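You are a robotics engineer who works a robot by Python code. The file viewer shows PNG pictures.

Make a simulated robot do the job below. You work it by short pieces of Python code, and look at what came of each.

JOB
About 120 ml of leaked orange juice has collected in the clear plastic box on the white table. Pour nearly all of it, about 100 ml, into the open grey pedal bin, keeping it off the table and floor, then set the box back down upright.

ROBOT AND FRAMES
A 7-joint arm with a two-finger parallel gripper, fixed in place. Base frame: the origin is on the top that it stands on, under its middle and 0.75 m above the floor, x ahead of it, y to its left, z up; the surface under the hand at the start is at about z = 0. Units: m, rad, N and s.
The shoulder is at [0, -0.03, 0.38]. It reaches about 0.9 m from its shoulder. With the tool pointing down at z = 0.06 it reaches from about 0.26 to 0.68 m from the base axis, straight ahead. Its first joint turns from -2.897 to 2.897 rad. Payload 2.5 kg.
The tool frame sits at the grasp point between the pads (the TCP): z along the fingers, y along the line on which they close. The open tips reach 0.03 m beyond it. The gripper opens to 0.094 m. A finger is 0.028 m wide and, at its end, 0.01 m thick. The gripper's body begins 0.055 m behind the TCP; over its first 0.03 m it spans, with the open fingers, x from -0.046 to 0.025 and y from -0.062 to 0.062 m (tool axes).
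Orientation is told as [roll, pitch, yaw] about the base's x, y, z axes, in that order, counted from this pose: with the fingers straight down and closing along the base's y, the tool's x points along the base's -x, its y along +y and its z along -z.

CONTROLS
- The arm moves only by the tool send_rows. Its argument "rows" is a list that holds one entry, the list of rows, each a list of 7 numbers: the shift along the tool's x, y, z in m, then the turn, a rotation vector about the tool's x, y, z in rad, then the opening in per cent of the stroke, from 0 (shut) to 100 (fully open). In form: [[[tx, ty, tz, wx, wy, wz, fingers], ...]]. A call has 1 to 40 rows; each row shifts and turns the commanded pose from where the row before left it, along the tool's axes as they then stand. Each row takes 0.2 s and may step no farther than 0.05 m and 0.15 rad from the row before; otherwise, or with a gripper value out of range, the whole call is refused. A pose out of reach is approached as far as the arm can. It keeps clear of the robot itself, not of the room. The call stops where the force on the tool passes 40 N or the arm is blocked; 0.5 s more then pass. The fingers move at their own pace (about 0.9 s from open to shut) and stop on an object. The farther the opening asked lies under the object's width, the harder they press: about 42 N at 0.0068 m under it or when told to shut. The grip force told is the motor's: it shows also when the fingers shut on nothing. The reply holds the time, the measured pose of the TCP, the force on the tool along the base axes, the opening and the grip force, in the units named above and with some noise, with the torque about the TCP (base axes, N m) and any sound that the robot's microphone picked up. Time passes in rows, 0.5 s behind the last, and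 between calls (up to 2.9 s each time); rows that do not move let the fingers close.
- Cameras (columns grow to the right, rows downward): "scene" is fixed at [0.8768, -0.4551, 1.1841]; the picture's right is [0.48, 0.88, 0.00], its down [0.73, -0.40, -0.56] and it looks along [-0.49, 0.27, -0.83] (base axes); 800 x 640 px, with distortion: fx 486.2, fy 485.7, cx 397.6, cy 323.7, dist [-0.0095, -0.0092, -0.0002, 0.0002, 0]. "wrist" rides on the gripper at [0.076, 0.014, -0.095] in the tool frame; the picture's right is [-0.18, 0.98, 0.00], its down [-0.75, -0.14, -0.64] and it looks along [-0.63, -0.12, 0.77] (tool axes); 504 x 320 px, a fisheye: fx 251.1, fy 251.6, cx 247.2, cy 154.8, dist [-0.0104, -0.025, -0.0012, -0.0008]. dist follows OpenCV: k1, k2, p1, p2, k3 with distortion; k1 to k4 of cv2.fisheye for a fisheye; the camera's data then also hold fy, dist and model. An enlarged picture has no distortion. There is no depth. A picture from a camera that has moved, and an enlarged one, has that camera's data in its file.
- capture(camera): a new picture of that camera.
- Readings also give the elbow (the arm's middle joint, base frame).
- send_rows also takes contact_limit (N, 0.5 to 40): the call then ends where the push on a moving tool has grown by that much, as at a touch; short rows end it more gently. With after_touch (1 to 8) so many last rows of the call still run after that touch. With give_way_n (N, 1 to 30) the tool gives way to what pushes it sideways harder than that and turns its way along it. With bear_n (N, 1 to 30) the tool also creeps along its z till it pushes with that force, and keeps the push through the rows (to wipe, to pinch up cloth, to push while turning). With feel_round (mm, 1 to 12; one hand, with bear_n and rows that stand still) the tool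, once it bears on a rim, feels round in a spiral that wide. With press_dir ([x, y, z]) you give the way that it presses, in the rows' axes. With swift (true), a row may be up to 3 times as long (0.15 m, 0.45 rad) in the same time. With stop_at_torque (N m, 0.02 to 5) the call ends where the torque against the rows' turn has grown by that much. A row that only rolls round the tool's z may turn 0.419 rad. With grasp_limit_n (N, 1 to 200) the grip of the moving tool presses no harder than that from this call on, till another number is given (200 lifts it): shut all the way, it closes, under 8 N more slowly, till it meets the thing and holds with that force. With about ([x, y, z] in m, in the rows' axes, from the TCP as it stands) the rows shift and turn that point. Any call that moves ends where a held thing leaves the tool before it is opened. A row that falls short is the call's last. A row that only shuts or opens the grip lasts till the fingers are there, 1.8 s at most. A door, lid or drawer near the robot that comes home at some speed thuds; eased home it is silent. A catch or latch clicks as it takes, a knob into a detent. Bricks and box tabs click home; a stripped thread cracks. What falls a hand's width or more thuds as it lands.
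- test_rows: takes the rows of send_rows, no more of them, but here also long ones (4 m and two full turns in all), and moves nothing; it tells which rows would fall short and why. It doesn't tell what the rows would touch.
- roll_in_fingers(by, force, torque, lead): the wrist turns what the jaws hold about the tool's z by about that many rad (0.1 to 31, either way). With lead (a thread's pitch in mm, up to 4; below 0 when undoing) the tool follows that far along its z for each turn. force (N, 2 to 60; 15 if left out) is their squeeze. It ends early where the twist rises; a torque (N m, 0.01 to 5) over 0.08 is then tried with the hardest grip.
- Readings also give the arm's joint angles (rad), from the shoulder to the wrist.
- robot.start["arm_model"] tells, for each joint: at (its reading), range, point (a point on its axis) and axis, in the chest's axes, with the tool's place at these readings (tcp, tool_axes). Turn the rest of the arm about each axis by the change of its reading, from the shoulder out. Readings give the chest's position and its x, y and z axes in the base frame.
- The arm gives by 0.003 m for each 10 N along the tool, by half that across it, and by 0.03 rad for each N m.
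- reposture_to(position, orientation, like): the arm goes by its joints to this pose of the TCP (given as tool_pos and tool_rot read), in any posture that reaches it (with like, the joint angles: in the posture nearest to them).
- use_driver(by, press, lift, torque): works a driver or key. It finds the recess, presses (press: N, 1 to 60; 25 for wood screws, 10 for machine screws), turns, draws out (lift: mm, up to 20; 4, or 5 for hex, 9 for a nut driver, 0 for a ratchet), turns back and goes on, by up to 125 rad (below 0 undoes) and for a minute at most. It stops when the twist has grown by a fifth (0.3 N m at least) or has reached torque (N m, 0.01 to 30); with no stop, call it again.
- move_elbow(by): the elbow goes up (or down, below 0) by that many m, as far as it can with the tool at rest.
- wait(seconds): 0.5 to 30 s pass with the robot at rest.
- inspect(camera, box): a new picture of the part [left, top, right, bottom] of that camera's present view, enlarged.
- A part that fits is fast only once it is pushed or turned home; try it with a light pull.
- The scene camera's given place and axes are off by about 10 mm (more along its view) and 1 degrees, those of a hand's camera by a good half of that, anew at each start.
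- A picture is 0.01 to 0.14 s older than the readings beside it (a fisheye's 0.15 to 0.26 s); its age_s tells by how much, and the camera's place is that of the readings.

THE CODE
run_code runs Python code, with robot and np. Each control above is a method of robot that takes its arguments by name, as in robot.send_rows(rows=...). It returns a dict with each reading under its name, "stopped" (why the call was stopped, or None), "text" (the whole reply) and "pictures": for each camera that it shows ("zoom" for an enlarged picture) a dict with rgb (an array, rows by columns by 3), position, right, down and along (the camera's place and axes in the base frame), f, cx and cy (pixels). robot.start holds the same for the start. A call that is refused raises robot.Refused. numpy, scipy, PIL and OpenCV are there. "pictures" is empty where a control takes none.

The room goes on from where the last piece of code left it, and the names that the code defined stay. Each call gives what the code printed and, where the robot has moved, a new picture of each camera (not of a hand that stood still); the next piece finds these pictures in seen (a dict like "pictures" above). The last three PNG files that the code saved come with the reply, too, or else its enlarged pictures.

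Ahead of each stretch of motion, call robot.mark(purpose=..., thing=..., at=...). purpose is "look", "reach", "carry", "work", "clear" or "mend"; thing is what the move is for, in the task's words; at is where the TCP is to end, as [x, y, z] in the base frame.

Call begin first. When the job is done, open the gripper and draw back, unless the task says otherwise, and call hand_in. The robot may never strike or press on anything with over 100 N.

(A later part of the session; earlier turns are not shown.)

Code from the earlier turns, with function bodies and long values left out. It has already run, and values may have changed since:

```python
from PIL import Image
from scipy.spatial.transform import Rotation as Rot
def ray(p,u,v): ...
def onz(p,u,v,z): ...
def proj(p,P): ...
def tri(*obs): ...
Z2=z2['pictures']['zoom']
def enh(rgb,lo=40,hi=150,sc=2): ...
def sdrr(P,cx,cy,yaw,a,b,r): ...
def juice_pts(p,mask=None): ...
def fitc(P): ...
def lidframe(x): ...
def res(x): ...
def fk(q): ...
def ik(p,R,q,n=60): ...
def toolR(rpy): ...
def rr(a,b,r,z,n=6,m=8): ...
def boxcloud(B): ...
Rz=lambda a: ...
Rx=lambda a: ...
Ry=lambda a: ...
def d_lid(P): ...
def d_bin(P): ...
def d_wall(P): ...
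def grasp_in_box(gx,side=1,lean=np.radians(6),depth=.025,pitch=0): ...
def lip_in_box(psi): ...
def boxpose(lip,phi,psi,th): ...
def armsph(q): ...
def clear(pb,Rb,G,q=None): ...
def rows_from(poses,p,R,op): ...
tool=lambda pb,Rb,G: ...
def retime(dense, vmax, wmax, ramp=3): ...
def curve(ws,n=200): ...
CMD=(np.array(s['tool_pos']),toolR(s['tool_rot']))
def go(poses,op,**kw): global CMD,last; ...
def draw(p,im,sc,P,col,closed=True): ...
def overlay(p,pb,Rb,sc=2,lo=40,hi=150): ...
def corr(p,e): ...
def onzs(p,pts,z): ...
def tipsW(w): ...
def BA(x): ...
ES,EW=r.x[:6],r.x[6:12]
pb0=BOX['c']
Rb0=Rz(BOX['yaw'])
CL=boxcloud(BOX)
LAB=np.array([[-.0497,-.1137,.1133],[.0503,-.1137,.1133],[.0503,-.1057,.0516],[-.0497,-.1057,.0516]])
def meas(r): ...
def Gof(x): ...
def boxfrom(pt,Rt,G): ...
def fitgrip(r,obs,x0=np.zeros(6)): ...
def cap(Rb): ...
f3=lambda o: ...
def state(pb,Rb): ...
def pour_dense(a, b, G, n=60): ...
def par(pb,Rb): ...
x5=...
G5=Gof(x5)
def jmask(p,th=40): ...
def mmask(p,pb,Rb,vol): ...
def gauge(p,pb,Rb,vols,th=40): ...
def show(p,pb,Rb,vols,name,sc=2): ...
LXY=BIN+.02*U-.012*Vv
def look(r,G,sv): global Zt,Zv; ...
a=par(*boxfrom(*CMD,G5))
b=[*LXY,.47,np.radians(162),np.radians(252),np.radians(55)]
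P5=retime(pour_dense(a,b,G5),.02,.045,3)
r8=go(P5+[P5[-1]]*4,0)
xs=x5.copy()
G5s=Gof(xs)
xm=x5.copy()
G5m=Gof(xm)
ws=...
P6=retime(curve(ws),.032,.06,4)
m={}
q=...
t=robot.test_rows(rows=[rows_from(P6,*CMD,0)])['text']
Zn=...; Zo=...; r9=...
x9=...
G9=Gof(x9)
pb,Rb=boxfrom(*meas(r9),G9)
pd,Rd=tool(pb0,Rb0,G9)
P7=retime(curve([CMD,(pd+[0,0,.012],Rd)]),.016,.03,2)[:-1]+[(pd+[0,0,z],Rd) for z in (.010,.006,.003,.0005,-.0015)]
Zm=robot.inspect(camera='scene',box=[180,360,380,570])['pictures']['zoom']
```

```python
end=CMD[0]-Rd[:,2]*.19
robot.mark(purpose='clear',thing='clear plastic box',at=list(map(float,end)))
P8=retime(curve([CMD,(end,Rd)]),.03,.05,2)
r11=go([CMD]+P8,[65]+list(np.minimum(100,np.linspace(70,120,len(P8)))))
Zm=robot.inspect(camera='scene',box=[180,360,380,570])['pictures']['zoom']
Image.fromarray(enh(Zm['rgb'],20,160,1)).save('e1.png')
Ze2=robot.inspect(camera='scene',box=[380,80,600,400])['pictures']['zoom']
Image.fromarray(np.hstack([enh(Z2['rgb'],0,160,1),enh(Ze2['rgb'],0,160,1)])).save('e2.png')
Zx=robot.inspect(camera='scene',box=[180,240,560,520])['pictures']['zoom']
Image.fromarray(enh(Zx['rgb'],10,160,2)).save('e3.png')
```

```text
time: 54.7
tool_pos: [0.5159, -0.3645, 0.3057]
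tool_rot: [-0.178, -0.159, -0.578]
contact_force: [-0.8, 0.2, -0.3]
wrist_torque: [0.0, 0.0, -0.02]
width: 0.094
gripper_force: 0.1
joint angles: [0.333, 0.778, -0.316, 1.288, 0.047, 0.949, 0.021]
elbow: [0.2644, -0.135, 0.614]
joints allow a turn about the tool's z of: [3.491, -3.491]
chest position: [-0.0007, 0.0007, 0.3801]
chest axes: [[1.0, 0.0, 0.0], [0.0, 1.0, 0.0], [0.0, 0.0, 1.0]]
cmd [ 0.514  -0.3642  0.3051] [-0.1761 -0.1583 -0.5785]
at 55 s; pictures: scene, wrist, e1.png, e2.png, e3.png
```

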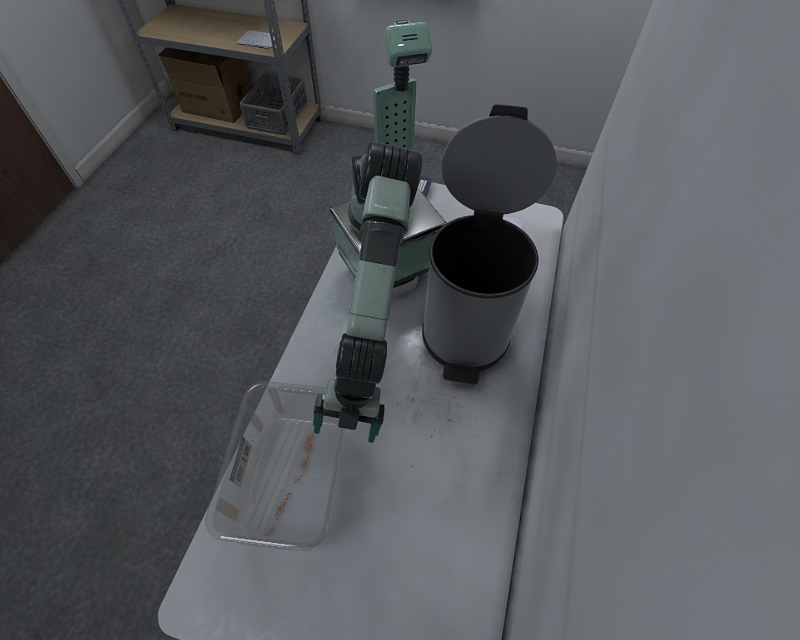

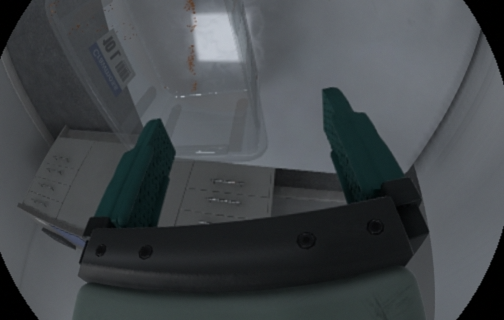

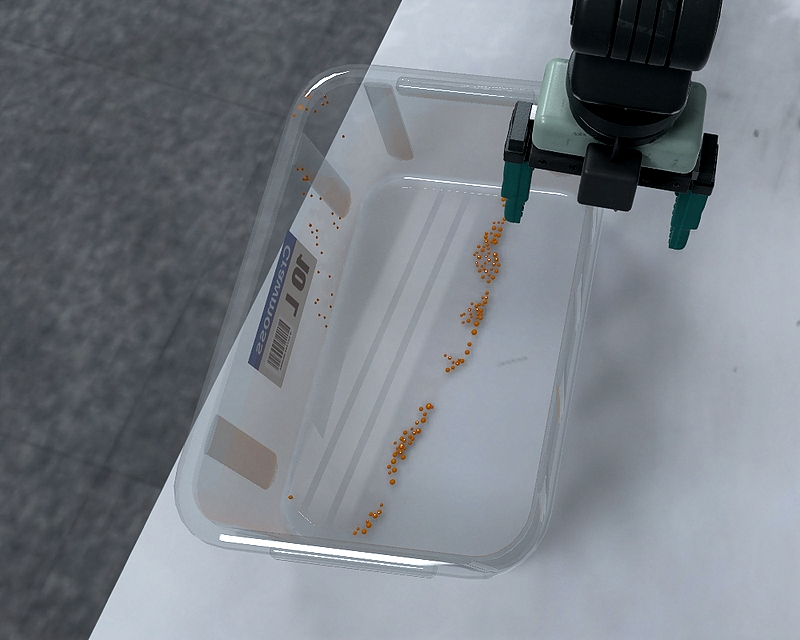

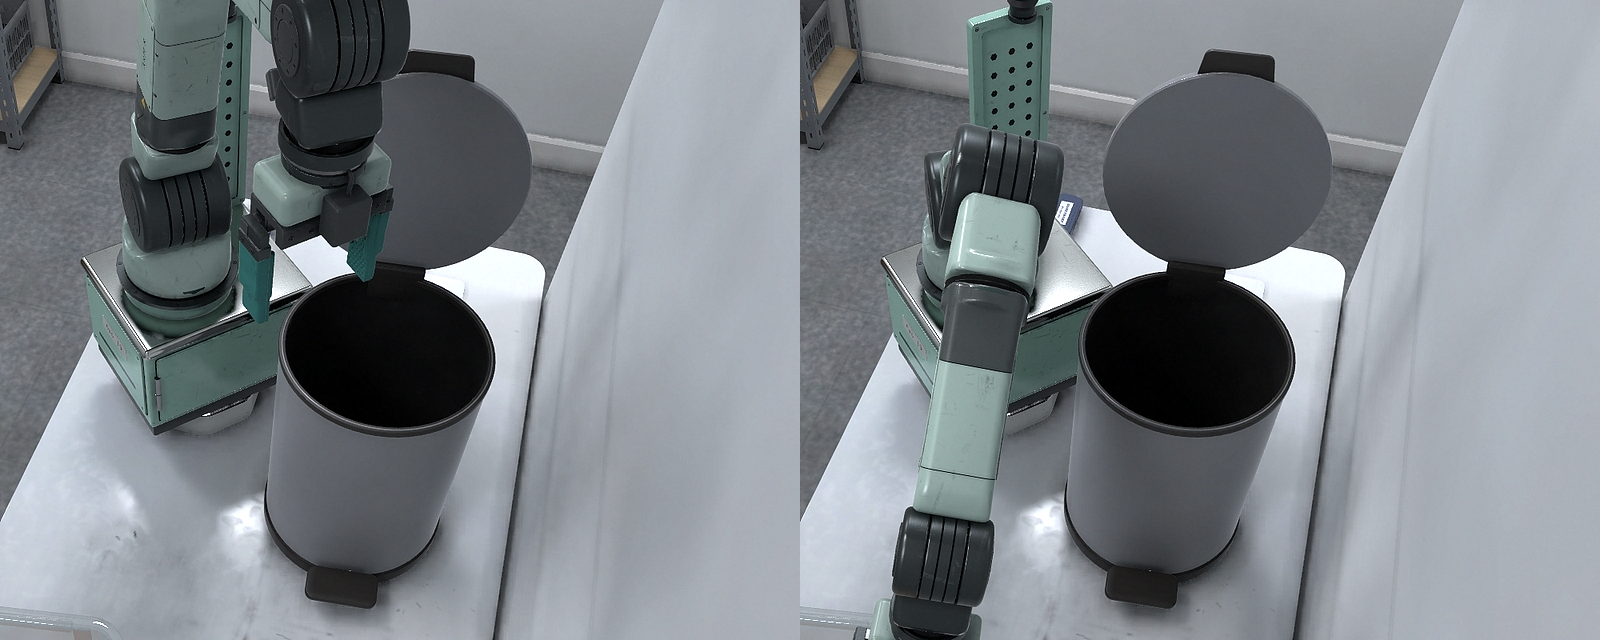

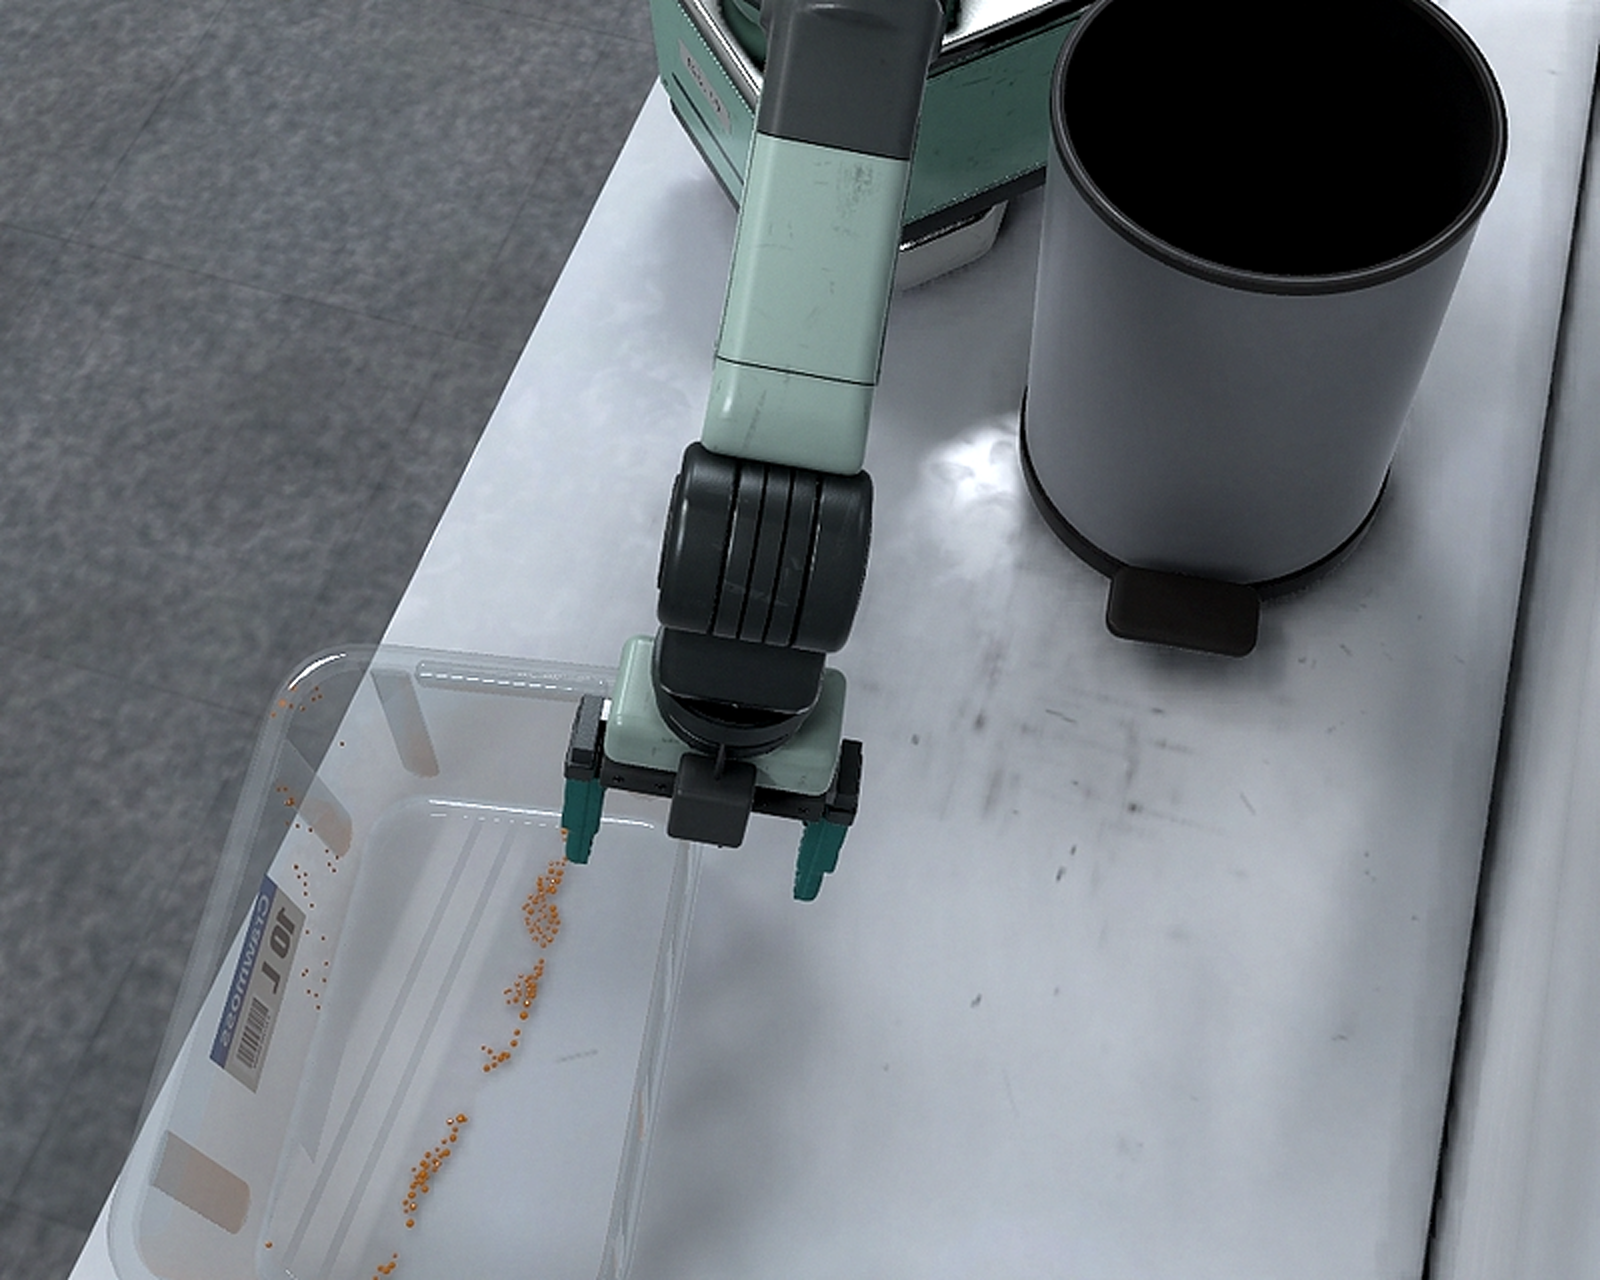

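Request:
hand_in()

```text
Handed in.
```

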